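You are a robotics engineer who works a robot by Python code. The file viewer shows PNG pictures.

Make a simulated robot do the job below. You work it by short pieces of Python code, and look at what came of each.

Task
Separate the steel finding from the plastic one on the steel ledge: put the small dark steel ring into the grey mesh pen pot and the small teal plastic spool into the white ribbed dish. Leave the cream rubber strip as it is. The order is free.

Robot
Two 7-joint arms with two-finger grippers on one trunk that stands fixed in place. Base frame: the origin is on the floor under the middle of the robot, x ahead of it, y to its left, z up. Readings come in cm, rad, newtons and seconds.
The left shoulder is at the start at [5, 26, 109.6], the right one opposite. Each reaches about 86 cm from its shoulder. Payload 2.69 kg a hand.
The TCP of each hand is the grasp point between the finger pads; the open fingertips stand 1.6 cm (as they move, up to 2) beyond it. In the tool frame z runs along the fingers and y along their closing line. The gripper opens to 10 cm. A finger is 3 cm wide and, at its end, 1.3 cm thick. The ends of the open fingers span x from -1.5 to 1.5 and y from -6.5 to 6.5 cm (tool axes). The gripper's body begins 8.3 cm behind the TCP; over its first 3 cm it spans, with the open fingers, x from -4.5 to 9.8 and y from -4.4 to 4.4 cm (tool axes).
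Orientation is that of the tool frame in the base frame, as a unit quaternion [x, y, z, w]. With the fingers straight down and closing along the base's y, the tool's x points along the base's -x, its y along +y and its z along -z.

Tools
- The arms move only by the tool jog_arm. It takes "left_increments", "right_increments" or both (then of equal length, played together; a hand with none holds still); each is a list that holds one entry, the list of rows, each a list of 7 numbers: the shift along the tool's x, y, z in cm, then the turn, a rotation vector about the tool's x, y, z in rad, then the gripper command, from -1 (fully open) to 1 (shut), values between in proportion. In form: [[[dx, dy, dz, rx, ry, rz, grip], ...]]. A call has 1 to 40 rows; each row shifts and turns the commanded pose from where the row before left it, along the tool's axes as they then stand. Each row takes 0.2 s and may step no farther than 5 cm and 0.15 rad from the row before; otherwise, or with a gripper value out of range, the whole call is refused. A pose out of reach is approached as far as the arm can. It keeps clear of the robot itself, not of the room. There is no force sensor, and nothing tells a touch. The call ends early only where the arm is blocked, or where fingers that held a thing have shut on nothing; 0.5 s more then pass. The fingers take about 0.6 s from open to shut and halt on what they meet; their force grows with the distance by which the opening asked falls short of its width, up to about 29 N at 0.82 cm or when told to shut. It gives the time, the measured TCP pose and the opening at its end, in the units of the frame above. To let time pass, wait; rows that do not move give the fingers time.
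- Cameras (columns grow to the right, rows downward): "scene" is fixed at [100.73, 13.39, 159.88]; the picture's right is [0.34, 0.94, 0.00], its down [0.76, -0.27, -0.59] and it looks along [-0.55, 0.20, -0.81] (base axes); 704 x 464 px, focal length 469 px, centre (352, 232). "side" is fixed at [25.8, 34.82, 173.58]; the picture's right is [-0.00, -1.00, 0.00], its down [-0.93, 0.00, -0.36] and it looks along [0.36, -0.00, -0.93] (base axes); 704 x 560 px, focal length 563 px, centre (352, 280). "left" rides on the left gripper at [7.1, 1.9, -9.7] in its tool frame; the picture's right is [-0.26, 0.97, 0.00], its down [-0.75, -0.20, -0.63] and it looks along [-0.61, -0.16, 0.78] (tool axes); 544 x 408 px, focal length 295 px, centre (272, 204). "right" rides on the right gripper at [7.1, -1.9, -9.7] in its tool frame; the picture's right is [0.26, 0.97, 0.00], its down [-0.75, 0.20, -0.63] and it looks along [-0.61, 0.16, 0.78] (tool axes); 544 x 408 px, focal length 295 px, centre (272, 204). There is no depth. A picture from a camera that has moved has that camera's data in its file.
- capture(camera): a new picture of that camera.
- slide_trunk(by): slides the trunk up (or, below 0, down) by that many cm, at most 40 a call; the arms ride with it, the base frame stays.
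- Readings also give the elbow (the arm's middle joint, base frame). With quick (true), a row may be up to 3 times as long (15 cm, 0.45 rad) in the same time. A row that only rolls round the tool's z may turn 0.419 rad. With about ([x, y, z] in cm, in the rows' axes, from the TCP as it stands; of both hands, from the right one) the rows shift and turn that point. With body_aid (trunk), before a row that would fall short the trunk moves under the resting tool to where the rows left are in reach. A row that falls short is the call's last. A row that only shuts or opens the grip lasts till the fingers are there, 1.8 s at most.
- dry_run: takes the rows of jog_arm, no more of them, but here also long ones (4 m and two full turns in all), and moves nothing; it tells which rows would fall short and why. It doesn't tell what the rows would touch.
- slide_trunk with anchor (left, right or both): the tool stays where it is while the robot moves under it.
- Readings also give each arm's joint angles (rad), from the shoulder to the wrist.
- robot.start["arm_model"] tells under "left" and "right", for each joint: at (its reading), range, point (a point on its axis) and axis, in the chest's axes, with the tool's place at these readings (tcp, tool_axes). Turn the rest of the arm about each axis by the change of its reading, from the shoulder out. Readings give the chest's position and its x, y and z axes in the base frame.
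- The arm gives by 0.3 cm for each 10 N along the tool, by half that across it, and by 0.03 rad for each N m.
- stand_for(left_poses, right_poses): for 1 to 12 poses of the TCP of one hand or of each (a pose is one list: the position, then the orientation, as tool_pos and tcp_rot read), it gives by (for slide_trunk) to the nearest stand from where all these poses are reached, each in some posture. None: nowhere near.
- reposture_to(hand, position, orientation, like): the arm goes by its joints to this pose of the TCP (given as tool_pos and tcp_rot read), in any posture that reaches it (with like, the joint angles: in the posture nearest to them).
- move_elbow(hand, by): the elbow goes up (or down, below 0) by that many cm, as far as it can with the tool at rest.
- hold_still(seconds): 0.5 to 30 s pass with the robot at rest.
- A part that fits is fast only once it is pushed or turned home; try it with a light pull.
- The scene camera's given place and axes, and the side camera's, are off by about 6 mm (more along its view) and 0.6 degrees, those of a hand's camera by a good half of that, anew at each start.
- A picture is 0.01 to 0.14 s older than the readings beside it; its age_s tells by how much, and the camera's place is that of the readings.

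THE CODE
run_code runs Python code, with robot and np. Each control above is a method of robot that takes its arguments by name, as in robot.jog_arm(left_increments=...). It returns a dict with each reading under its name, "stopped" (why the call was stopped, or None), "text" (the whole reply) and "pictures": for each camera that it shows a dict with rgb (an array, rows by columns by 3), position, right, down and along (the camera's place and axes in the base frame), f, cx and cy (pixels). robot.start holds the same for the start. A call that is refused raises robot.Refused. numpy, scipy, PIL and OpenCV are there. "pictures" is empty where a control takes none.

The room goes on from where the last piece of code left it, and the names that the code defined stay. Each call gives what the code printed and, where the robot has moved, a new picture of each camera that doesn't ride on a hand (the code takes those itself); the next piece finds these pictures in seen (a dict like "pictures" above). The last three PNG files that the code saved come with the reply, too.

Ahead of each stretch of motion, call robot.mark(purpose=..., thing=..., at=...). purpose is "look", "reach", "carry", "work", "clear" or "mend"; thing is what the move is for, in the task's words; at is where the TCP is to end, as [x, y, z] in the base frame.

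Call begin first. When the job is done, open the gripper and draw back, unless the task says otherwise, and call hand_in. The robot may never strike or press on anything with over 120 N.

Request:
begin()

```text
The code runs in /workdir/runs/start0.
time_s: 0.0
left_tool_pos: [27.39, 41.67, 110.48]
left_tcp_rot: [-0.001, 1.0, 0.001, 0.001]
left_grip_width: 10.0
left_joint angles: [0.511, 2.117, -0.054, 2.145, 2.25, -1.7, 0.461]
left_elbow: [-1.6, 54.06, 125.55]
right_tool_pos: [44.16, 5.86, 108.8]
right_tcp_rot: [-0.001, 1.0, 0.0, 0.0]
right_grip_width: 10.01
right_joint angles: [1.871, -0.005, -1.347, 1.304, -1.328, 1.855, -1.763]
right_elbow: [36.56, -23.75, 119.88]
trunk travel left (down, up): [-15.4, 16.9]
chest position: [-0.08, 0.09, 109.54]
chest axes: [[1.0, 0.0004, 0.0], [-0.0004, 1.0, 0.0], [0.0, 0.0, 1.0]]
at 0 s; pictures: scene, side
```

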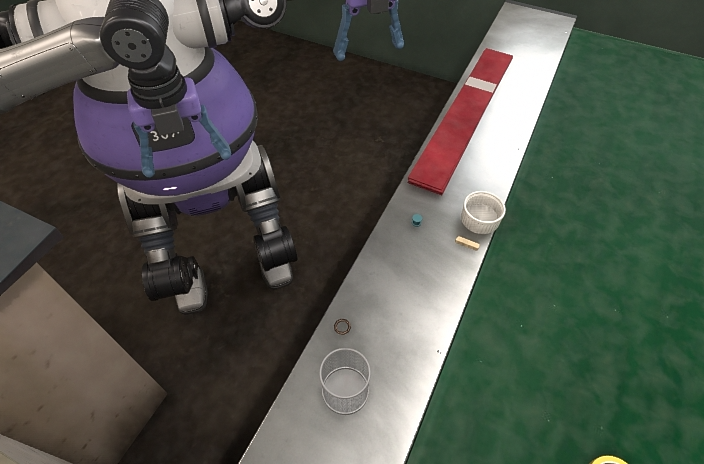

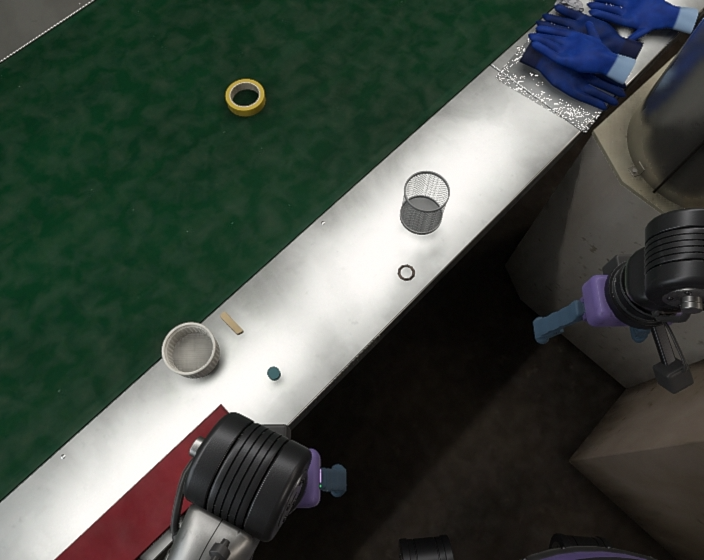

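```python
from PIL import Image
import numpy as np
from scipy.spatial.transform import Rotation as R
S=robot.start
print(S.keys())
print(S['arm_model'])
P=S['pictures']
for k,v in P.items(): print(k,{a:b for a,b in v.items() if a!='rgb'})
def crop(p,c,r,s,name):
    im=Image.fromarray(np.asarray(p['rgb']).astype(np.uint8))
    im=im.crop((c[0]-r,c[1]-r,c[0]+r,c[1]+r)).resize((2*r*s,2*r*s),Image.BICUBIC)
    if name: im.save(name)
    return im
def sheet(ims,name):
    W=sum(i.width for i in ims);H=max(i.height for i in ims)
    o=Image.new('RGB',(W,H));x=0
    for i in ims:o.paste(i,(x,0));x+=i.width
    o.save(name)
sheet([crop(P['scene'],(345,365),60,6,None),crop(P['side'],(420,225),60,6,None)],'a.png')
sheet([crop(P['scene'],(455,215),60,6,None),crop(P['side'],(220,355),70,5,None)],'b.png')
cl=robot.capture(camera='left');cr=robot.capture(camera='right')
print(cl.keys())
sheet([Image.fromarray(cl['pictures']['left']['rgb']),Image.fromarray(cr['pictures']['right']['rgb'])],'c.png')
```

```text
dict_keys(['stopped', 'text', 'time_s', 'left_tool_pos', 'left_tcp_rot', 'left_grip_width', 'left_joint angles', 'left_elbow', 'right_tool_pos', 'right_tcp_rot', 'right_grip_width', 'right_joint angles', 'right_elbow', 'trunk travel left (down, up)', 'chest position', 'chest axes', 'pictures', 'arm_model'])
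{'left': {'at': [0.51051, 2.11761, -0.05358, 2.14501, 2.25008, -1.7003, 0.46077], 'range': [[-1.15192, 2.96706], [-0.40143, 2.56563], [-2.56563, 2.56563], [0.03491, 2.51327], [-2.86234, 2.86234], [-2.00713, 2.00713], [-3.00197, 3.00197]], 'point': [[5.0, 19.14, 0.0], [5.0, 26.0, 0.0], [2.48, 34.46, 4.49], [-1.6, 54.24, 15.87], [8.04, 51.2, 18.44], [27.37, 41.61, 21.27], [27.38, 41.62, 15.77]], 'axis': [[0.0, -1.0, 0.0], [0.8725, 0.0, 0.4887], [0.2541, -0.8542, -0.4537], [0.3701, 0.5192, -0.7703], [-0.8883, 0.4406, -0.1298], [-0.4441, -0.896, -0.0017], [-0.0013, -0.0012, 1.0]], 'slides': [False, False, False, False, False, False, False], 'tcp': [27.4, 41.64, 0.77], 'tool_axes': [[-1.0, -0.0006, -0.0013], [-0.0007, 1.0, 0.0012], [0.0013, 0.0012, -1.0]]}, 'right': {'at': [1.87169, -0.00541, -1.34739, 1.30446, -1.32802, 1.85494, -1.76331], 'range': [[-1.15192, 2.96706], [-0.40143, 2.56563], [-2.56563, 2.56563], [0.03491, 2.51327], [-2.86234, 2.86234], [-2.00713, 2.00713], [-3.00197, 3.00197]], 'point': [[5.0, -19.14, 0.0], [5.0, -26.0, 0.0], [14.46, -25.95, 2.93], [36.38, -23.87, 10.2], [40.13, -14.73, 13.53], [44.12, 5.78, 19.64], [44.12, 5.78, 14.14]], 'axis': [[0.0, -1.0, 0.0], [0.2963, 0.0, -0.9551], [0.9551, 0.0054, 0.2963], [-0.2878, -0.2216, 0.9317], [0.1832, 0.9422, 0.2806], [-0.9816, 0.1908, 0.0002], [-0.0002, 0.0003, -1.0]], 'slides': [False, False, False, False, False, False, False], 'tcp': [44.12, 5.78, -0.86], 'tool_axes': [[-1.0, -0.0006, 0.0002], [-0.0006, 1.0, 0.0003], [-0.0002, 0.0003, -1.0]]}}
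scene {'position': array([100.73,  13.39, 159.88]), 'right': array([0.3366, 0.9417, 0.    ]), 'down': array([ 0.7613, -0.2721, -0.5886]), 'along': array([-0.5543,  0.1981, -0.8084]), 'f': 468.7, 'cx': 352.0, 'cy': 232.0, 'age_s': 0.051}
right {'position': array([ 37.  ,   3.86, 118.55]), 'right': array([-2.578e-01,  9.662e-01,  1.000e-04]), 'down': array([0.7507, 0.2003, 0.6295]), 'along': array([ 0.6083,  0.1624, -0.7769]), 'f': 294.8, 'cx': 272.0, 'cy': 204.0, 'age_s': 0.053}
left {'position': array([ 20.24,  43.6 , 120.09]), 'right': array([0.2565, 0.9665, 0.0038]), 'down': array([ 0.7492, -0.2013,  0.631 ]), 'along': array([ 0.6107, -0.159 , -0.7758]), 'f': 294.8, 'cx': 272.0, 'cy': 204.0, 'age_s': 0.038}
side {'position': array([ 25.8 ,  34.82, 173.58]), 'right': array([-0.0041, -1.    ,  0.    ]), 'down': array([-0.9341,  0.0038, -0.357 ]), 'along': array([ 0.357 , -0.0015, -0.9341]), 'f': 562.6, 'cx': 352.0, 'cy': 280.0, 'age_s': 0.028}
dict_keys(['stopped', 'text', 'taken', 'pictures'])
at 0 s; pictures: a.png, b.png, c.png
```

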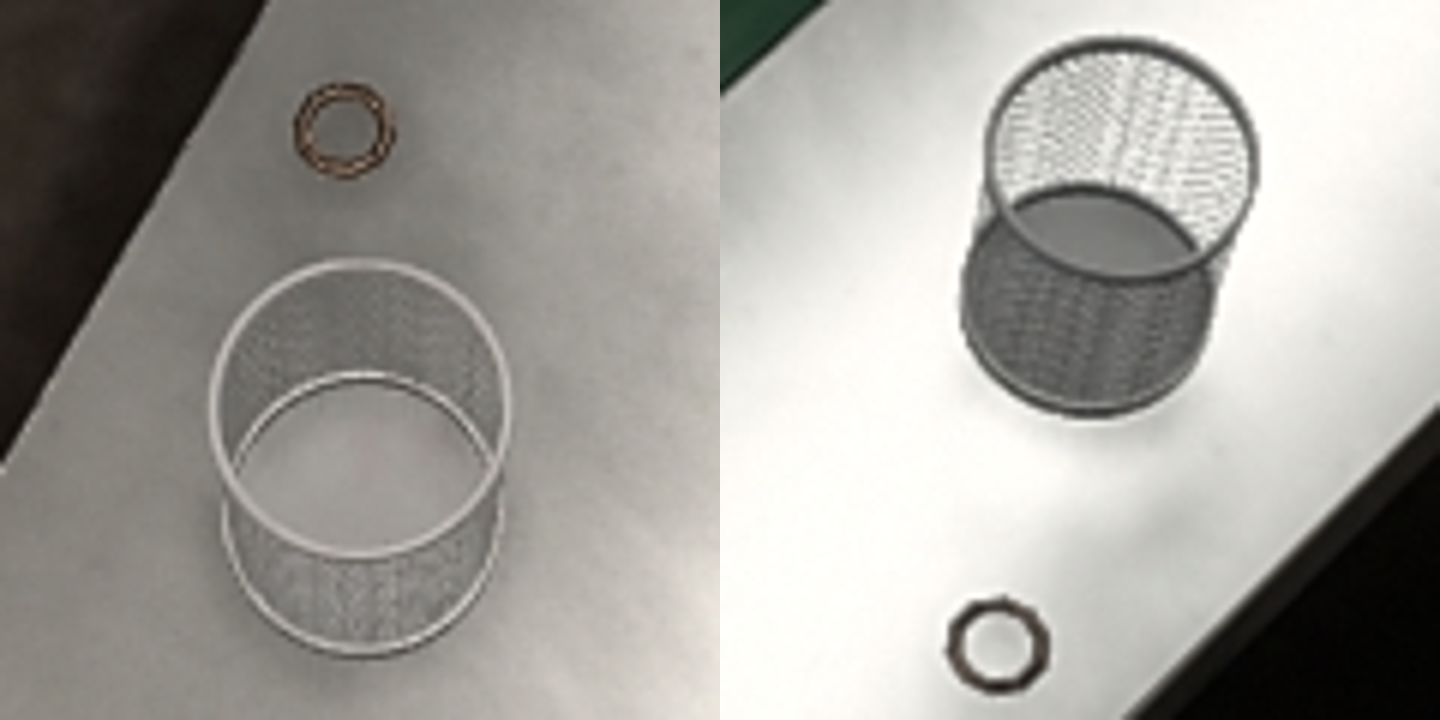

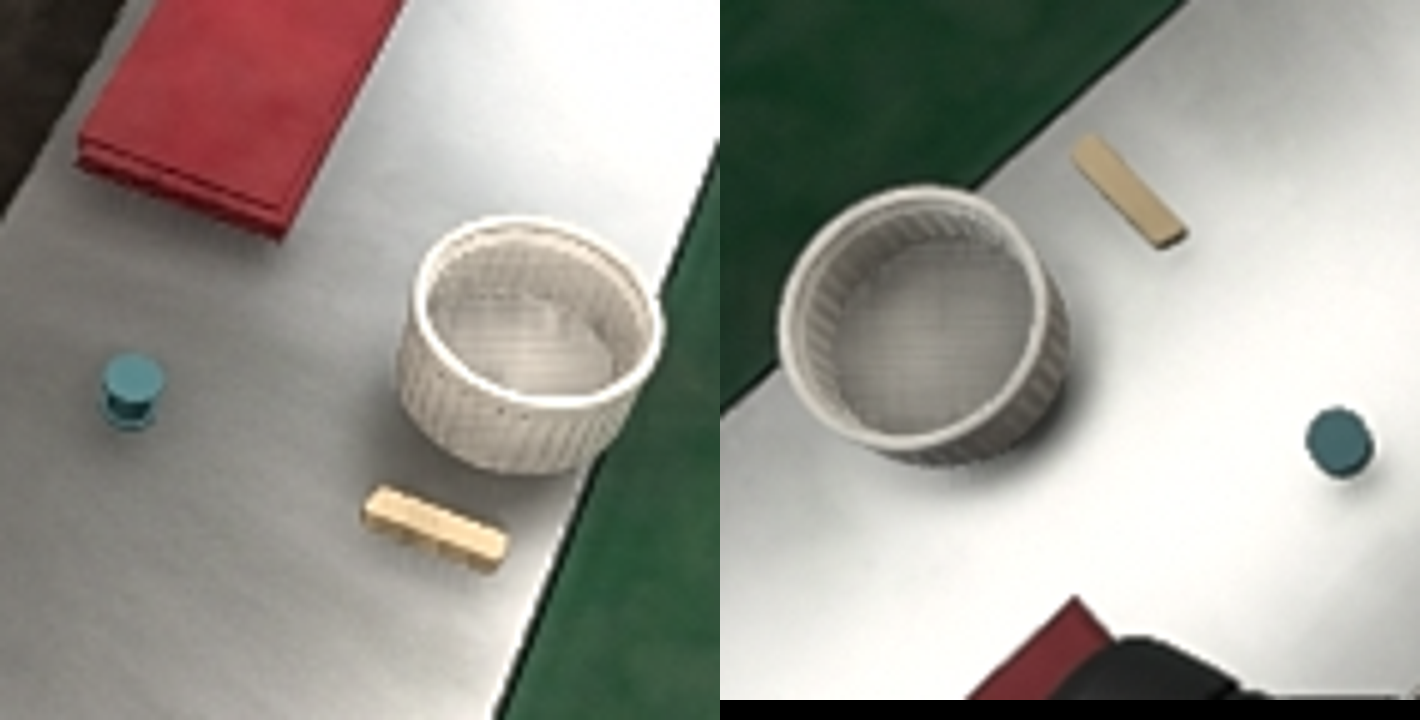

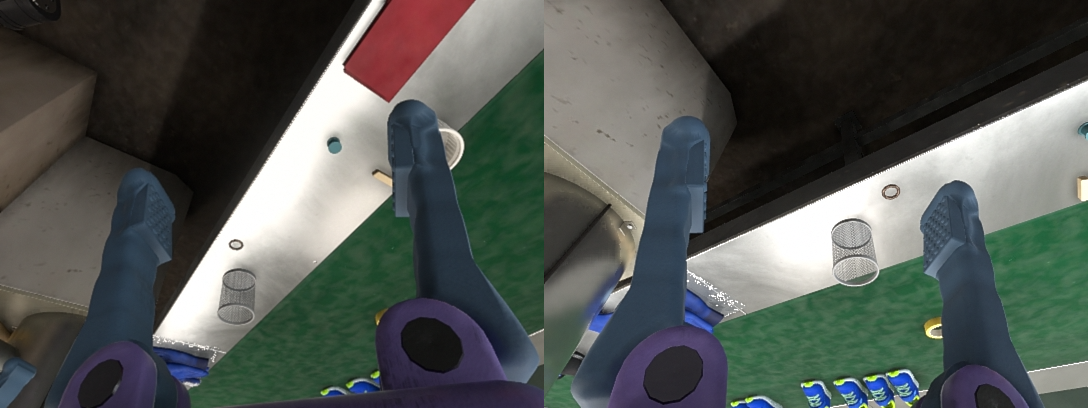

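```python
def ray(p,uv):
    d=np.array(p['along'])+np.array(p['right'])*(uv[0]-p['cx'])/p['f']+np.array(p['down'])*(uv[1]-p['cy'])/p['f']
    return np.array(p['position'],float),d/np.linalg.norm(d)
def tri(obs):
    A=np.zeros((3,3));b=np.zeros(3)
    rs=[ray(p,uv) for p,uv in obs]
    for o,d in rs:
        M=np.eye(3)-np.outer(d,d);A+=M;b+=M@o
    x=np.linalg.solve(A,b)
    return x.round(2),[round(float(np.linalg.norm(np.cross(x-o,d))),2) for o,d in rs]
def onz(p,uv,z):
    o,d=ray(p,uv);return o+d*(z-o[2])/d[2]
def proj(p,x):
    d=np.array(x)-p['position'];w=d@p['along']
    return np.array([p['cx']+p['f']*(d@p['right'])/w,p['cy']+p['f']*(d@p['down'])/w])
sc,sd=P['scene'],P['side'];L0=cl['pictures']['left'];R0=cr['pictures']['right']
pts={'ring':[(sc,(285+345/6,305+130/6)),(sd,(360+278/6,165+646/6)),(L0,(236,244.5)),(R0,(891.5-544,191.5))],
'pot top':[(sc,(345,373)),(sd,(426.8,191.7)),(R0,(856-544,271))],
'pot bot':[(sc,(345.3,390.8)),(sd,(421.3,215)),(R0,(851.5-544,234))],
'spool top':[(sc,(395+133/6,155+376/6)),(sd,(150+618/5,285+440/5)),(L0,(335,146))],
'dish top':[(sc,(395+538/6,155+311/6)),(sd,(150+195/5,285+317/5))],
'strip':[(sc,(395+436/6,155+522/6)),(sd,(150+408/5,285+190/5))],
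'red corner':[(sc,(395+287/6,155+227/6)),(sd,(150+355/5,285+597/5)),(L0,(389,102))]}
for k,o in pts.items(): print(k,tri(o[:2]),tri(o))
def size(p,x,npx): return npx*((np.array(x)-p['position'])@p['along'])/p['f']
print('ring d',size(sc,tri(pts['ring'])[0],102/6),size(sd,tri(pts['ring'])[0],103/6))
print('pot d',size(sc,tri(pts['pot top'])[0],302/6),size(sd,tri(pts['pot top'])[0],274/6))
print('spool d',size(sc,tri(pts['spool top'])[0],61/6),size(sd,tri(pts['spool top'])[0],63/5))
print('dish d',size(sc,tri(pts['dish top'])[0],248/6),size(sd,tri(pts['dish top'])[0],272/5))
sheet([crop(L0,(335,146),30,10,None),crop(R0,(347,192),30,10,None)],'a.png')
sheet([crop(sc,(417,220),15,20,None),crop(sd,(274,373),15,20,None)],'b.png')
sheet([crop(sc,(342,327),15,20,None),crop(sd,(406,273),15,20,None)],'c.png')
```

```text
ring (array([64.21, 24.55, 76.73]), [0.04, 0.04]) (array([63.93, 24.56, 76.39]), [0.12, 0.4, 0.48, 0.38])
pot top (array([75.98, 21.2 , 85.92]), [0.15, 0.15]) (array([75.88, 21.3 , 85.68]), [0.22, 0.24, 0.29])
pot bot (array([76.  , 21.14, 76.99]), [0.15, 0.15]) (array([75.86, 21.27, 76.6 ]), [0.24, 0.34, 0.4])
spool top (array([45.48, 48.34, 77.64]), [0.15, 0.15]) (array([45.29, 48.21, 77.25]), [0.42, 0.22, 0.54])
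dish top (array([49.28, 62.58, 79.95]), [0.11, 0.11]) (array([49.28, 62.58, 79.95]), [0.11, 0.11])
strip (array([54.67, 56.31, 76.79]), [0.06, 0.06]) (array([54.67, 56.31, 76.79]), [0.06, 0.06])
red corner (array([40.33, 57.2 , 76.95]), [0.24, 0.24]) (array([40.25, 57.  , 76.72]), [0.51, 0.04, 0.54])
ring d 3.268132410923832 3.1859630397558956
pot d 8.089051636441221 8.117581176679701
spool d 2.265132595832444 2.170615348027017
dish d 9.072581654220896 9.263326276573055
at 0 s; pictures: a.png, b.png, c.png
```

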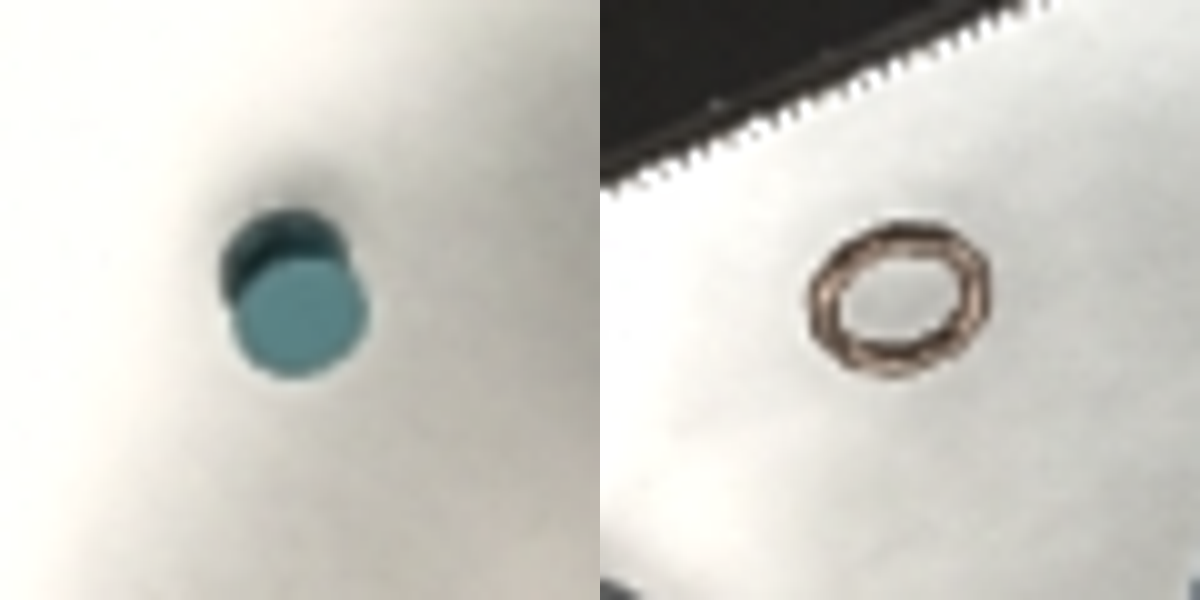

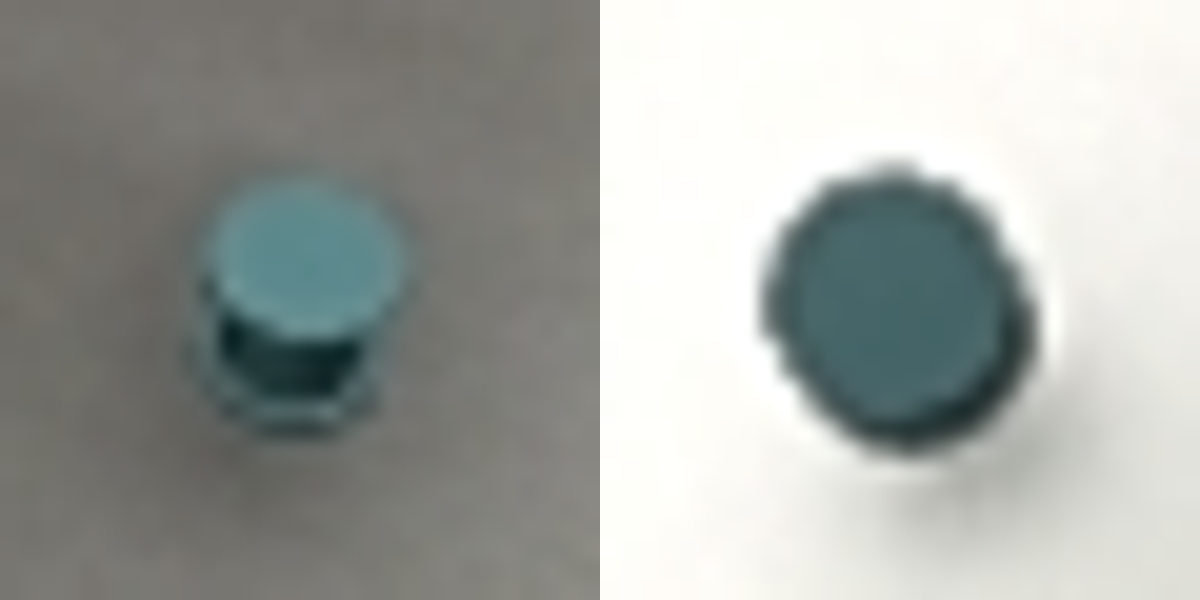

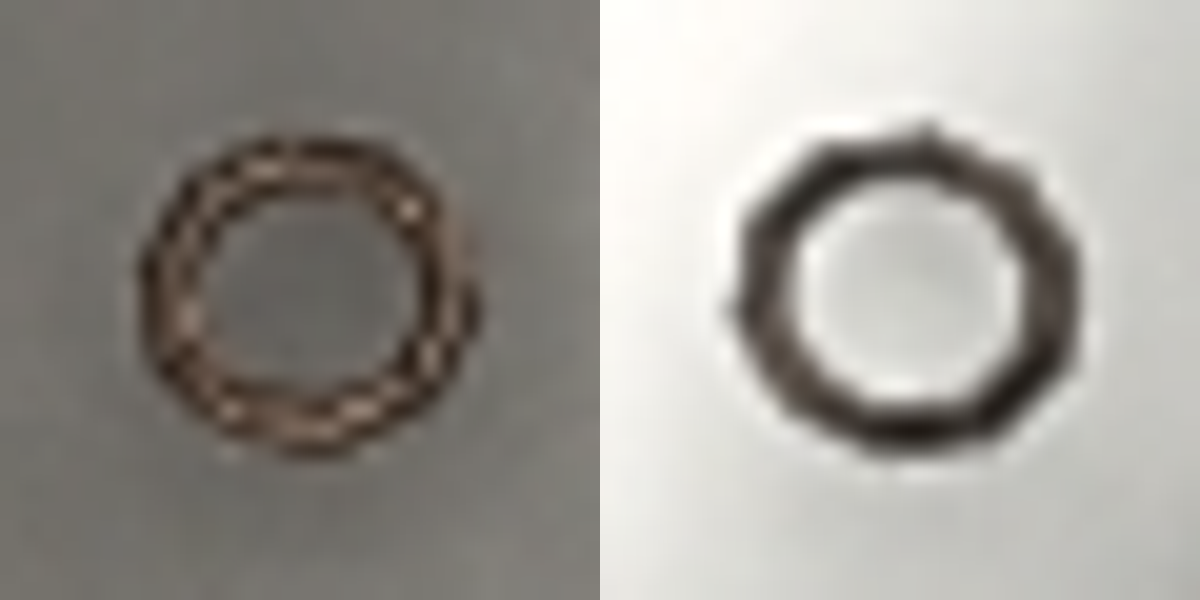

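```python
from scipy.spatial.transform import Slerp
from scipy.interpolate import CubicSpline, PchipInterpolator
DOWN=R.from_quat([0,1,0,0])
def ori(yaw=0,lean=0): # lean: fingers point forward along the yaw heading
    return R.from_euler('z',yaw,degrees=True)*R.from_euler('y',-lean,degrees=True)*DOWN
def g(w): return float(np.clip(1-w/5,-1,1))
def rows_from(p,r,poses):
    out=[];p=np.array(p,float)
    for q,s,gr in poses:
        q=np.array(q,float)
        out.append([*map(float,r.inv().apply(q-p)),*map(float,(r.inv()*s).as_rotvec()),float(gr)])
        p,r=q,s
    return out
last=S
def cur(): return np.array(last['left_tool_pos'],float),R.from_quat(last['left_tcp_rot'])
p0,r0=cur()
for lean in (20,23,26):
    wp=[((45.3,48.2,86),ori(),0),((45.3,48.2,78),ori(),0),((45.3,48.2,86),ori(),0),((49.3,62.6,86),ori(),0),((49.3,62.6,79),ori(),0),((49.3,62.6,87),ori(),0),
    ((64,24.6,87),ori(-4),0),((64,24.6,77.8),ori(-4),0),((66,24,91),ori(-4,8),0),((75.5,21.3,91),ori(-4,lean),0),((75.7,21.3,85),ori(-4,lean),0)]
    d=robot.dry_run(left_increments=[rows_from(p0,r0,wp)])
    print(lean,d['text'])
# finger geometry in the tool frame
def toolcam(p,pos,rot):
    return dict(position=rot.inv().apply(p['position']-pos),right=rot.inv().apply(p['right']),down=rot.inv().apply(p['down']),along=rot.inv().apply(p['along']),f=p['f'],cx=p['cx'],cy=p['cy'])
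TL=toolcam(L0,p0,r0);print(TL)
for uv in [(432,345),(100,383),(411,100),(137,169)]:
    o,d=ray(TL,uv)
    print(uv,[(o+d*(x-o[0])/d[0]).round(2) for x in (0,1,2)])
Image.fromarray(L0['rgb']).resize((1360,1020),Image.BICUBIC).save('a.png')
sheet([crop(sc,(180,130),60,6,None),crop(sc,(370,40),40,9,None)],'b.png')
```

```text
20 left hand would fall short: row 7, 8, 9, 10, 11 (row 7: joint 1, 2 at its end (1 is at the shoulder); short by 10.4 cm and 0.017 rad; another posture of the arm reaches the last pose; with body_aid the robot looks for a place from which the rows are in reach)
23 left hand would fall short: row 7, 8, 9, 10, 11 (row 7: joint 1, 2 at its end (1 is at the shoulder); short by 10.4 cm and 0.017 rad; another posture of the arm reaches the last pose; with body_aid the robot looks for a place from which the rows are in reach)
26 left hand would fall short: row 7, 8, 9, 10, 11 (row 7: joint 1, 2 at its end (1 is at the shoulder); short by 10.4 cm and 0.017 rad; another posture of the arm reaches the last pose; with body_aid the robot looks for a place from which the rows are in reach)
{'position': array([ 7.12687611,  1.96350726, -9.62038337]), 'right': array([-0.25843764,  0.96599021, -0.00135257]), 'down': array([-0.75005807, -0.20153835, -0.62990358]), 'along': array([-0.60882673, -0.16177203,  0.77669875]), 'f': 294.8, 'cx': 272.0, 'cy': 204.0}
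(432, 345) [array([ 0.  ,  3.68, -6.57]), array([ 1.  ,  3.44, -7.  ]), array([ 2.  ,  3.2 , -7.42])]
(100, 383) [array([ 0.  , -4.65, -6.54]), array([ 1.  , -3.72, -6.97]), array([ 2.  , -2.79, -7.4 ])]
(411, 100) [array([0.  , 7.54, 5.64]), array([1.  , 6.76, 3.5 ]), array([2.  , 5.98, 1.36])]
(137, 169) [array([ 0.  , -8.34,  5.51]), array([ 1.  , -6.89,  3.39]), array([ 2.  , -5.45,  1.26])]
at 0 s; pictures: scene, side, a.png, b.png
```

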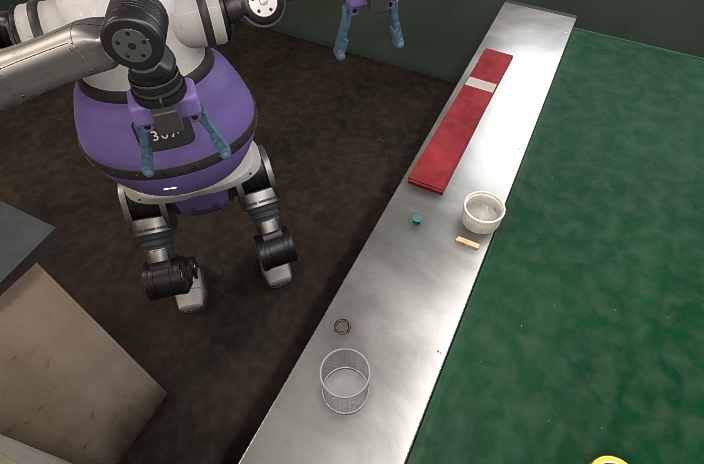

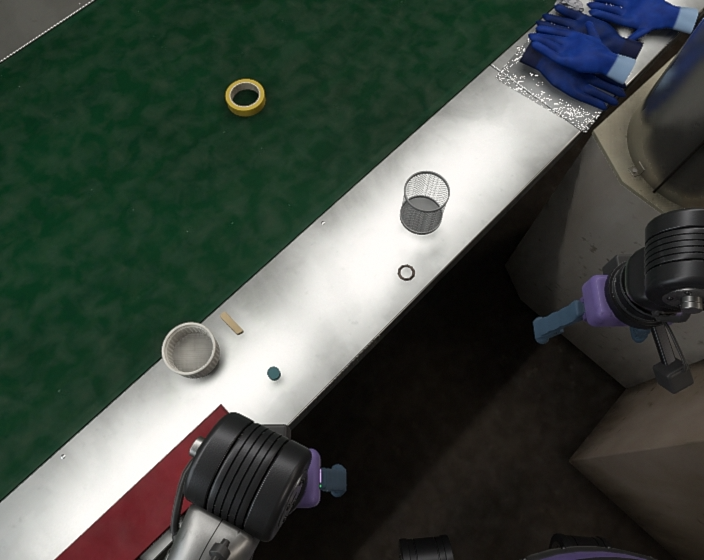

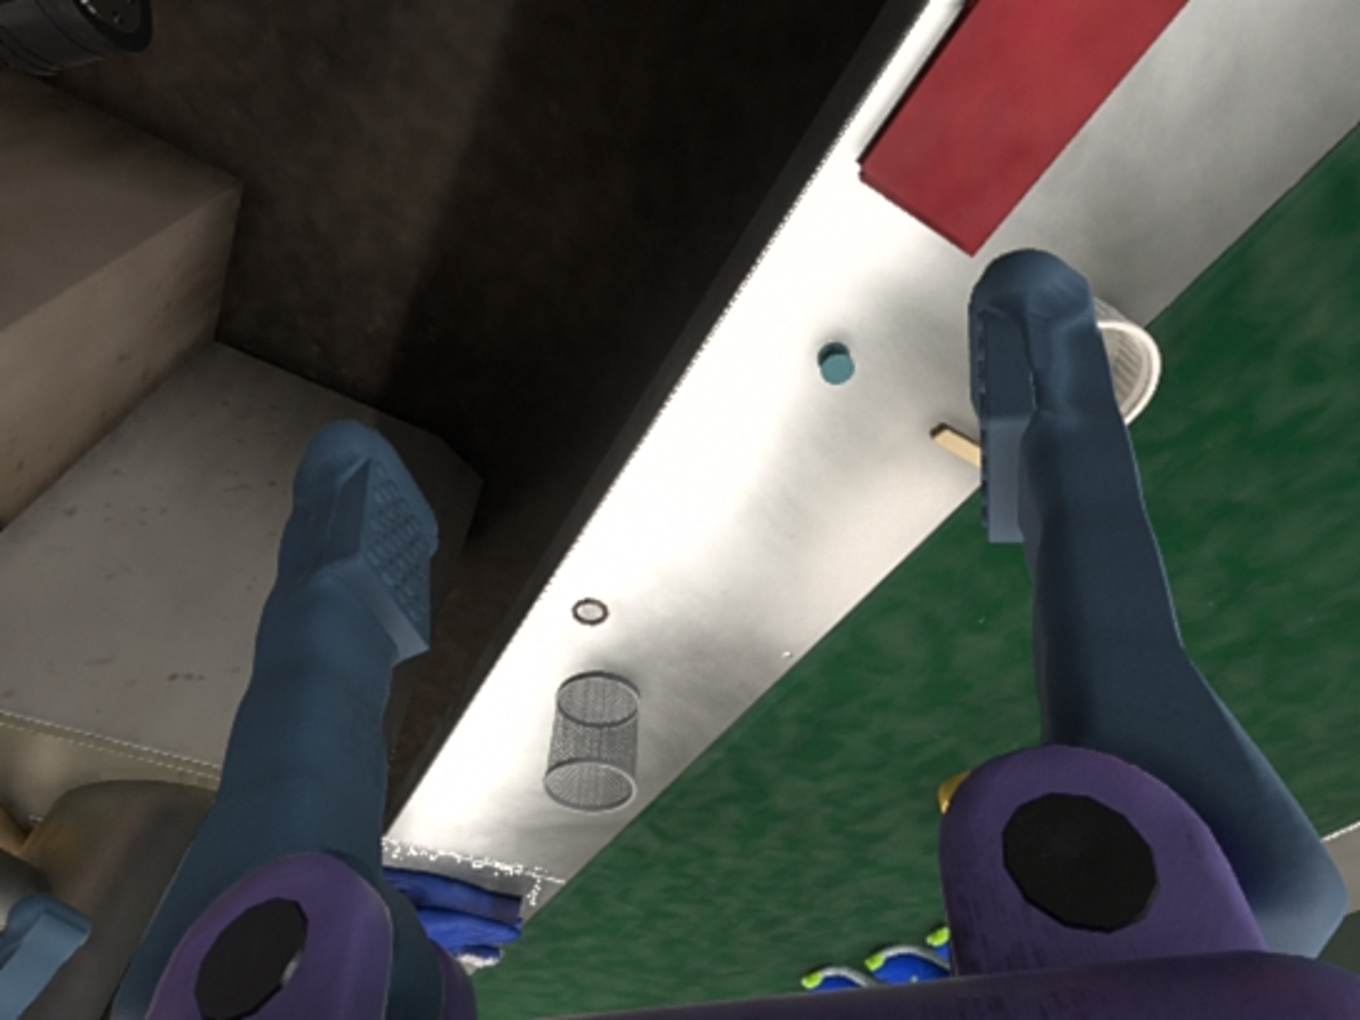

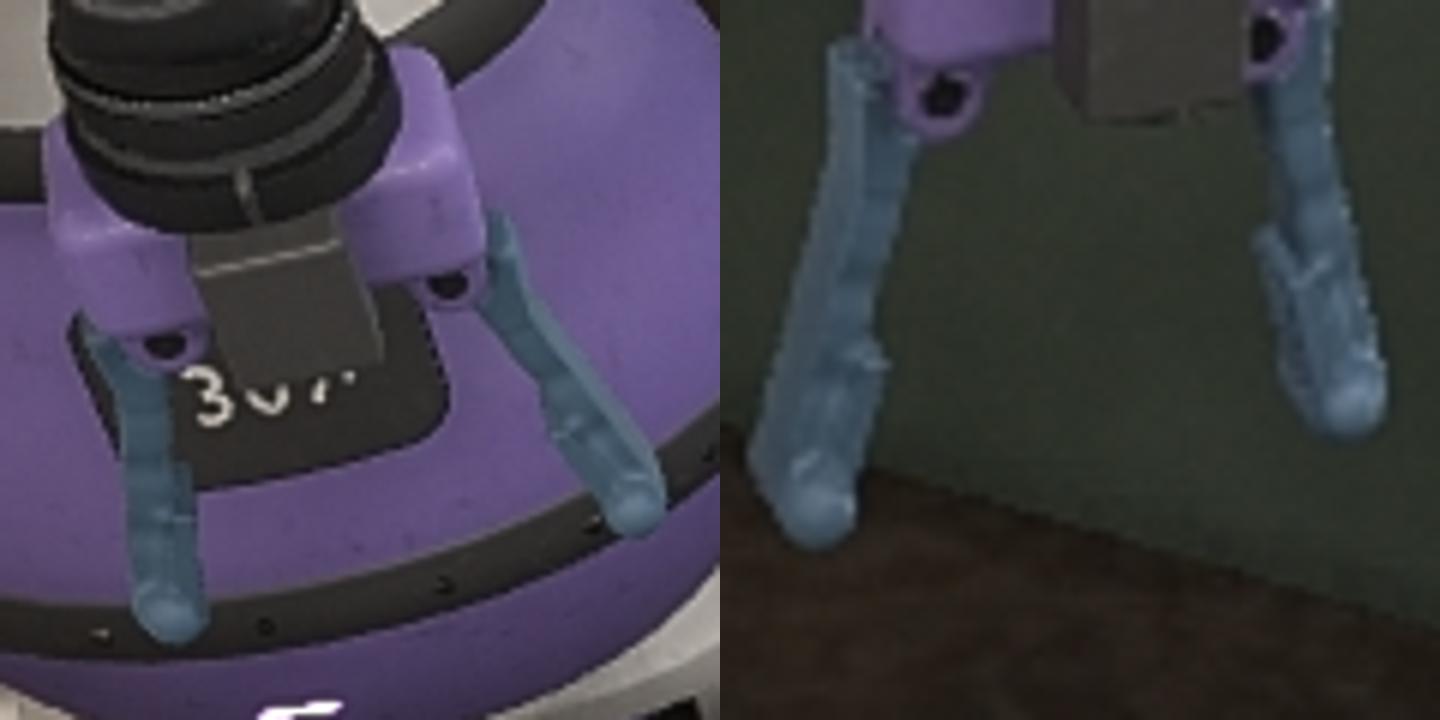

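```python
from scipy.optimize import least_squares
M=S['arm_model']['left'];q0=np.array(M['at']);lim=np.array(M['range'])
CH=np.array(S['chest position'])
def fk(q):
    Rm=np.eye(3);t=np.zeros(3);el=None
    for i in range(7):
        a=np.array(M['axis'][i]);pt=np.array(M['point'][i])
        if i==3: el=Rm@pt+t
        Ri=R.from_rotvec(a/np.linalg.norm(a)*(q[i]-q0[i])).as_matrix()
        t=t+Rm@(pt-Ri@pt);Rm=Rm@Ri
    return Rm@np.array(M['tcp'])+t+CH,R.from_matrix(Rm@np.array(M['tool_axes']).T),el+CH
def ik(p,r,seed,ez=None):
    def f(q):
        a,b,e=fk(q)
        return np.r_[a-p,30*(b.inv()*r).as_rotvec(),0.01*(q-seed),0 if ez is None else 0.3*(e[2]-ez)]
    s=least_squares(f,np.clip(seed,lim[:,0]+.01,lim[:,1]-.01),bounds=(lim[:,0],lim[:,1]))
    return s.x,s.cost
for ez in (108,112,116,120,124):
    q,c=ik(np.array([45.3,48.2,87]),ori(),np.array([1.8,1.1,1.5,1.5,1.5,-1.6,0.8]),ez)
    path=np.array([fk(q0+(q-q0)*t)[0] for t in np.linspace(0,1,7)])
    print(ez,q.round(2),round(c,4),fk(q)[2].round(1));print(path.round(1).tolist())
for ez in (104,108,112):
  for p,r in [((49.3,62.6,79),ori()),((64,24.6,87),ori()),((64,24.6,77.8),ori()),((75.7,21.3,91),ori(-4,22)),((75.7,21.3,85),ori(-4,22))]:
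    q,c=ik(np.array(p),r,np.array([1.6,0.5,1.5,1.0,1.5,-1.6,0.8]),ez);print(ez,p,q.round(2),round(c,3))
for lean in (14,16,18,20,22,24):
    print(lean,robot.stand_for(left_poses=[[75.7,21.3,85,*ori(-4,lean).as_quat().tolist()],[74.5,21.3,90,*ori(-4,lean).as_quat().tolist()],[64,24.6,77.8,*ori(-4,0).as_quat().tolist()]])['text'])
```

```text
108 [ 1.52 -0.33  1.57  1.69  1.62  1.56  1.78] 0.0007 [ 36.8  17.3 108. ]
[[27.3, 41.7, 110.3], [37.5, 33.7, 126.6], [27.9, 38.8, 148.9], [11.0, 60.7, 151.1], [10.2, 80.4, 127.6], [28.7, 76.1, 99.5], [45.3, 48.2, 87.0]]
112 [ 1.66 -0.32  1.74  1.69  1.5   1.43  1.78] 0.0006 [ 36.8  17.6 112. ]
[[27.3, 41.7, 110.3], [36.7, 34.0, 127.8], [24.7, 39.5, 150.3], [5.5, 61.6, 150.4], [5.4, 81.2, 125.0], [26.6, 76.4, 97.5], [45.3, 48.2, 87.0]]
116 [ 1.79 -0.29  1.9   1.69  1.38  1.29  1.8 ] 0.0006 [ 36.5  18.6 116. ]
[[27.3, 41.7, 110.3], [35.9, 34.4, 129.0], [21.3, 40.1, 151.4], [0.0, 62.3, 149.2], [0.7, 81.6, 121.8], [24.7, 76.4, 95.1], [45.3, 48.2, 87.0]]
120 [ 1.93 -0.23  2.06  1.69  1.24  1.15  1.84] 0.0005 [ 35.7  20.3 120. ]
[[27.3, 41.7, 110.3], [35.0, 34.8, 130.3], [17.8, 40.7, 152.3], [-5.5, 62.8, 147.5], [-3.8, 81.7, 117.9], [22.9, 76.1, 92.3], [45.3, 48.2, 87.0]]
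124 [ 2.06 -0.14  2.23  1.69  1.07  1.    1.91] 0.0005 [ 34.5  22.9 124. ]
[[27.3, 41.7, 110.3], [34.0, 35.4, 131.6], [14.1, 41.5, 153.1], [-11.2, 63.1, 145.2], [-8.4, 81.2, 113.2], [21.1, 75.5, 89.0], [45.3, 48.2, 87.0]]
104 (49.3, 62.6, 79) [ 1.13  1.18 -1.22  1.04  1.46 -1.44 -0.15] 0.0
104 (64, 24.6, 87) [ 1.37  0.43 -1.2   0.99  1.26 -1.7   0.5 ] 0.0
104 (64, 24.6, 77.8) [ 1.39  0.42 -1.59  0.91  1.5  -1.4   0.49] 0.0
104 (75.7, 21.3, 91) [ 1.36  0.13 -0.72  0.6   0.67 -1.43  0.2 ] 0.0
104 (75.7, 21.3, 85) [ 1.38  0.19 -1.18  0.57  1.07 -1.23  0.28] 0.0
108 (49.3, 62.6, 79) [ 1.5   1.18 -1.81  1.04  1.7  -1.29 -0.15] 0.001
108 (64, 24.6, 87) [ 1.52  0.46 -1.53  0.99  1.52 -1.56  0.53] 0.0
108 (64, 24.6, 77.8) [ 1.55  0.39 -1.95  0.91  1.8  -1.25  0.48] 0.001
108 (75.7, 21.3, 91) [ 1.51  0.22 -1.33  0.6   1.24 -1.28  0.31] 0.0
108 (75.7, 21.3, 85) [ 1.53  0.21 -1.76  0.57  1.6  -1.07  0.32] 0.001
112 (49.3, 62.6, 79) [ 1.81  1.11 -2.36  1.04  1.98 -1.14 -0.2 ] 0.001
112 (64, 24.6, 87) [ 1.67  0.44 -1.86  0.99  1.78 -1.42  0.52] 0.001
112 (64, 24.6, 77.8) [ 1.69  0.3  -2.35  0.91  2.17 -1.09  0.41] 0.001
112 (75.7, 21.3, 91) [ 1.66  0.22 -1.87  0.6   1.73 -1.12  0.32] 0.001
112 (75.7, 21.3, 85) [ 1.69  0.12 -2.4   0.57  2.26 -0.9   0.25] 0.001
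14 by: None
16 by: None
18 by: None
20 by: None
22 by: None
24 by: None
at 0 s; pictures: scene, side
```

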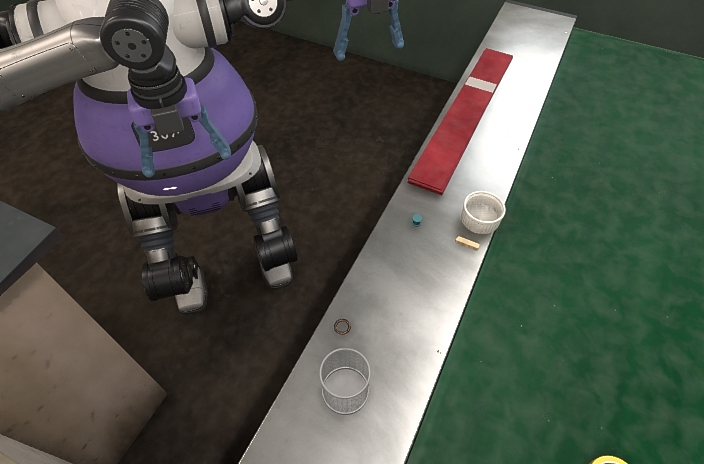

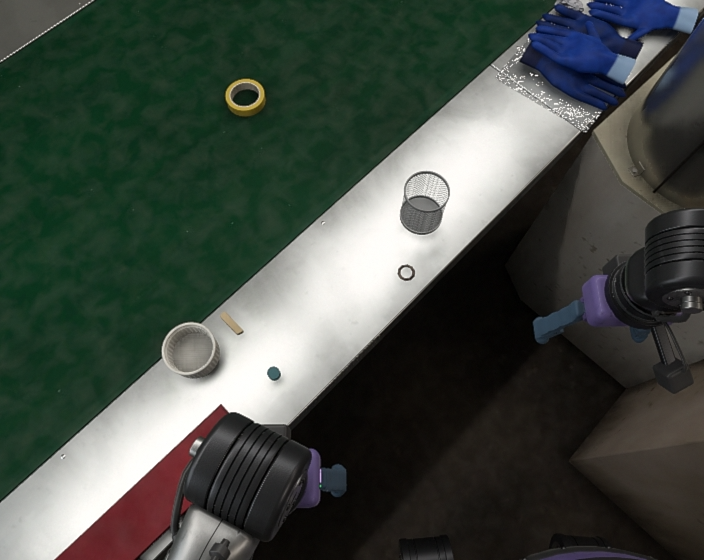

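```python
for ez in (100,104,108,112,116):
    q,c=ik(np.array([45.3,48.2,87]),ori(),np.array([1.2,1.2,-1.2,1.6,1.5,-1.6,0.3]),ez)
    path=np.array([fk(q0+(q-q0)*t)[0] for t in np.linspace(0,1,7)])
    print(ez,q.round(2),round(c,4),fk(q)[2].round(1));print(path.round(1).tolist())
print('ring',robot.stand_for(left_poses=[[64,24.6,77.8,*ori(-4,0).as_quat().tolist()]])['text'])
for lean in (18,20,22,24,26,28,30,34,38):
    print(lean,[robot.stand_for(left_poses=[[*p,*ori(-4,lean).as_quat().tolist()]])['text'] for p in ((75.7,21.3,85),(74.5,21.3,90))])
```

```text
100 [ 0.69  1.17 -0.51  1.69  1.28 -1.83  0.32] 0.0 [ 15.1  56.1 100. ]
[[27.3, 41.7, 110.3], [30.4, 45.1, 108.1], [33.5, 47.7, 104.9], [36.6, 49.5, 100.9], [39.6, 50.3, 96.4], [42.5, 49.8, 91.7], [45.3, 48.2, 87.0]]
104 [ 0.94  1.27 -0.86  1.69  1.41 -1.69  0.35] 0.0 [ 14.7  57.2 104. ]
[[27.3, 41.7, 110.3], [30.1, 45.2, 107.8], [33.0, 47.9, 104.3], [35.9, 49.6, 100.2], [39.0, 50.2, 95.6], [42.1, 49.7, 91.1], [45.3, 48.2, 87.0]]
108 [ 1.38  1.33 -1.4   1.69  1.52 -1.56  0.36] 0.0 [ 14.7  57.6 108. ]
[[27.3, 41.7, 110.3], [29.7, 45.5, 107.4], [32.3, 48.2, 103.3], [35.3, 49.4, 98.7], [38.6, 49.5, 94.1], [41.9, 48.9, 90.1], [45.3, 48.2, 87.0]]
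112 [ 1.9   1.31 -2.02  1.69  1.64 -1.43  0.36] 0.0001 [ 14.9  57.5 112. ]
[[27.3, 41.7, 110.3], [29.4, 45.7, 106.7], [32.1, 47.7, 101.8], [35.4, 47.9, 96.7], [39.0, 47.1, 92.1], [42.3, 46.7, 88.7], [45.3, 48.2, 87.0]]
116 [ 2.24  1.22 -2.47  1.69  1.76 -1.29  0.34] 0.0001 [ 15.6  56.7 116. ]
[[27.3, 41.7, 110.3], [29.4, 45.3, 105.9], [32.6, 46.2, 100.4], [36.4, 44.9, 94.9], [40.1, 43.3, 90.5], [43.1, 43.7, 87.5], [45.3, 48.2, 87.0]]
ring by: -10.0
18 ['by: None', 'by: None']
20 ['by: None', 'by: None']
22 ['by: None', 'by: None']
24 ['by: None', 'by: 0.0']
26 ['by: None', 'by: 0.0']
28 ['by: 0.0', 'by: 0.0']
30 ['by: 0.0', 'by: 0.0']
34 ['by: 0.0', 'by: 0.0']
38 ['by: -10.0', 'by: 0.0']
at 0 s; pictures: scene, side
```

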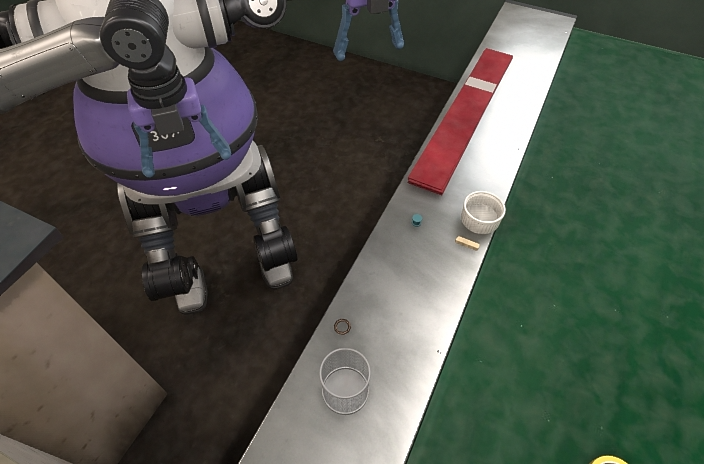

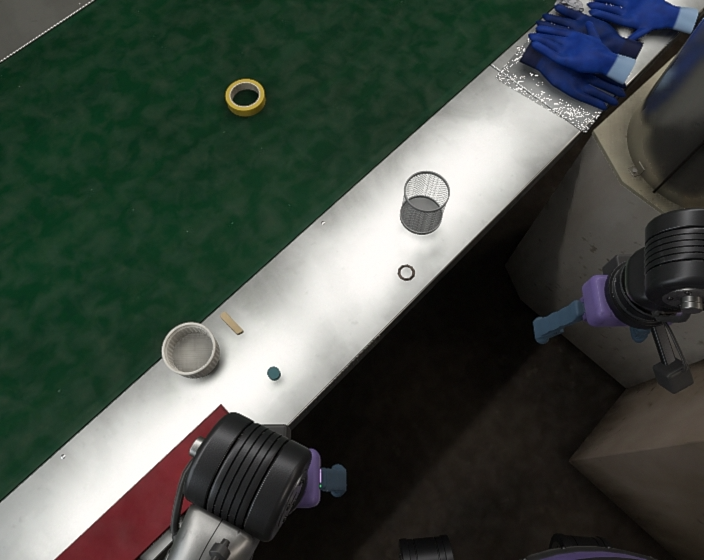

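```python
robot.mark(purpose='reach',thing='small teal plastic spool',at=[45.3,48.2,78])
last=robot.reposture_to(hand='left',position=[45.3,48.2,86],orientation=ori().as_quat().tolist(),like=[1.15,1.3,-1.12,1.69,1.46,-1.62,0.35])
print(last['text'])
L1=robot.capture(camera='left')['pictures']['left'];pose1=cur()
Image.fromarray(L1['rgb']).resize((1360,1020),Image.BICUBIC).save('a.png')
```

```text
time_s: 2.3
left_tool_pos: [45.27, 48.13, 85.86]
left_tcp_rot: [-0.002, 1.0, -0.001, -0.002]
left_grip_width: 10.0
left_joint angles: [1.093, 1.306, -1.087, 1.688, 1.457, -1.606, 0.354]
left_elbow: [14.43, 57.32, 105.5]
right_tool_pos: [44.15, 5.85, 108.79]
right_tcp_rot: [0.0, 1.0, 0.0, 0.0]
right_grip_width: 10.01
right_joint angles: [1.871, -0.007, -1.346, 1.304, -1.33, 1.857, -1.763]
right_elbow: [36.28, -23.95, 119.8]
trunk travel left (down, up): [-15.4, 16.9]
chest position: [-0.09, 0.1, 109.5]
chest axes: [[1.0, -0.0001, 0.0002], [0.0001, 1.0, -0.0001], [-0.0002, 0.0001, 1.0]]
at 2 s; pictures: scene, side, a.png
```

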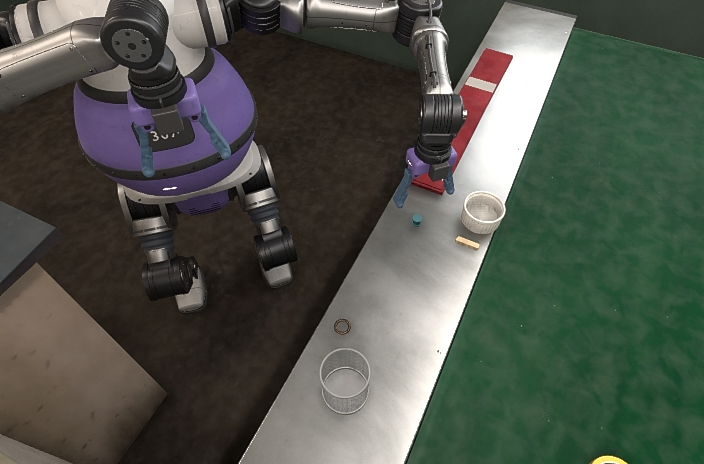

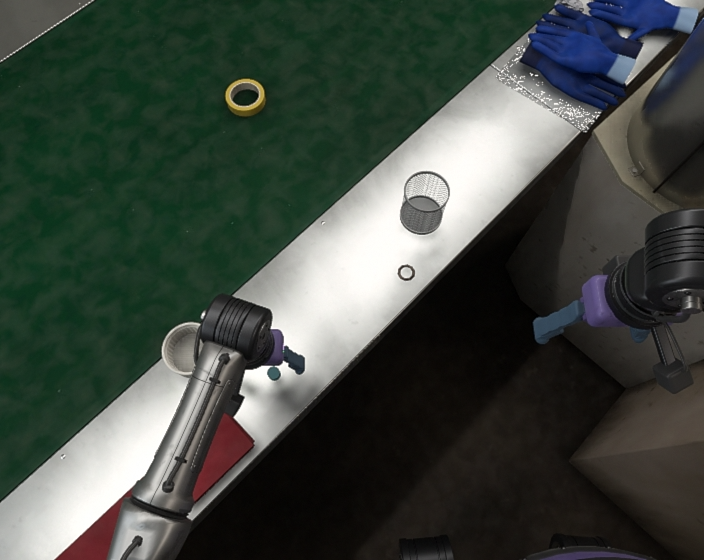

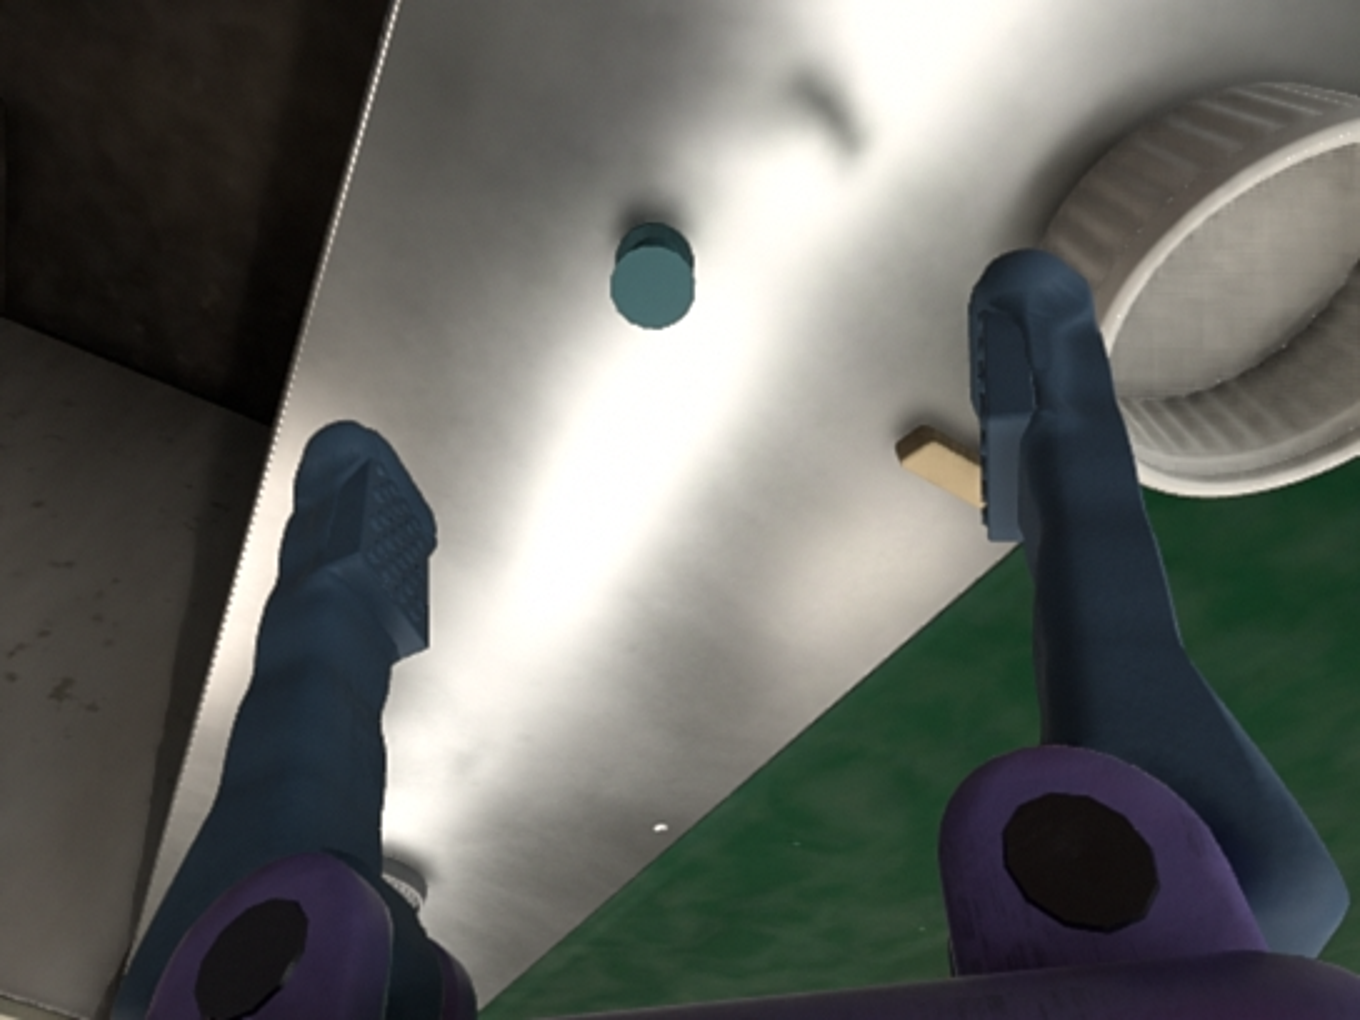

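```python
top=[(sc,(402+308/20,205+258/20)),(sd,(259+282/20,358+294/20)),(L0,(305+301/10,116+318/10)),(L1,(652.5/2.5,287/2.5))]
print('top',tri(top),tri(top[2:]),tri([top[0],top[3]]),tri(top[:2]))
bot=[(L0,(305+285/10,116+268/10)),(L1,(654.5/2.5,261/2.5))]
print('bot',tri(bot))
x=tri(top[2:])[0];print(size(L1,x,84/2.5),size(L0,x,13.6))
print('screw',tri([(L0,(787/2.5,655/2.5)),(L1,(660/2.5,828/2.5))]),tri([(sc,(439,351.5)),(sd,(323.5,223))]))
for z in (77,77.5,78):print(onz(L1,top[3][1],z))
p,r=cur()
for lean in (18,20,23,26,28):
    wp=[((45.3,48.2,78),ori(),0),((45.3,48.2,86),ori(),0),((49.3,62.6,86),ori(),0),((49.3,62.6,79),ori(),0),((49.3,62.6,87),ori(),0),
    ((64,24.6,87),ori(-4),0),((64,24.6,77.6),ori(-4),0),((66,24,91),ori(-4,8),0),((75,21.3,90),ori(-4,lean),0),((75.9,21.3,85),ori(-4,lean),0)]
    d=robot.dry_run(left_increments=[rows_from(p,r,wp)])
    print(lean,d['text'])
from PIL import ImageDraw
def overlay(pc,c,rad,s,pts):
    im=crop(pc,c,rad,s,None);dr=ImageDraw.Draw(im)
    for x in pts:
        u=(proj(pc,x)-np.array(c)+rad)*s
        dr.ellipse([u[0]-2,u[1]-2,u[0]+2,u[1]+2],fill=(255,0,0))
    return im
tips=[p+r.apply([a,b,1.0]) for a in(-.9,.9) for b in (-5.85,5.85)]
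sheet([overlay(seen['scene'],(427,195),40,9,tips),overlay(seen['side'],(290,360),30,12,tips)],'a.png')
overlay(L1,(272,204),204,3,tips).save('b.png')
sc1,sd1=seen['scene'],seen['side']
```

```text
top (array([45.3 , 47.98, 77.54]), [0.61, 0.37, 0.33, 0.66]) (array([44.57, 47.57, 78.51]), [0.05, 0.05]) (array([45.28, 47.96, 77.6 ]), [0.63, 0.63]) (array([45.53, 48.41, 77.6 ]), [0.12, 0.12])
bot (array([44.54, 47.59, 76.9 ]), [0.06, 0.06])
2.0051878208955216 2.1444849525101763
screw (array([73.71, 39.57, 76.16]), [0.16, 0.16]) (array([74.76, 40.  , 76.19]), [0.11, 0.11])
[45.19136925 47.32277969 77.        ]
[45.00107406 47.39455634 77.5       ]
[44.81077887 47.46633299 78.        ]
18 every row is in reach
20 every row is in reach
23 every row is in reach
26 every row is in reach
28 every row is in reach
at 2 s; pictures: scene, side, a.png, b.png
```

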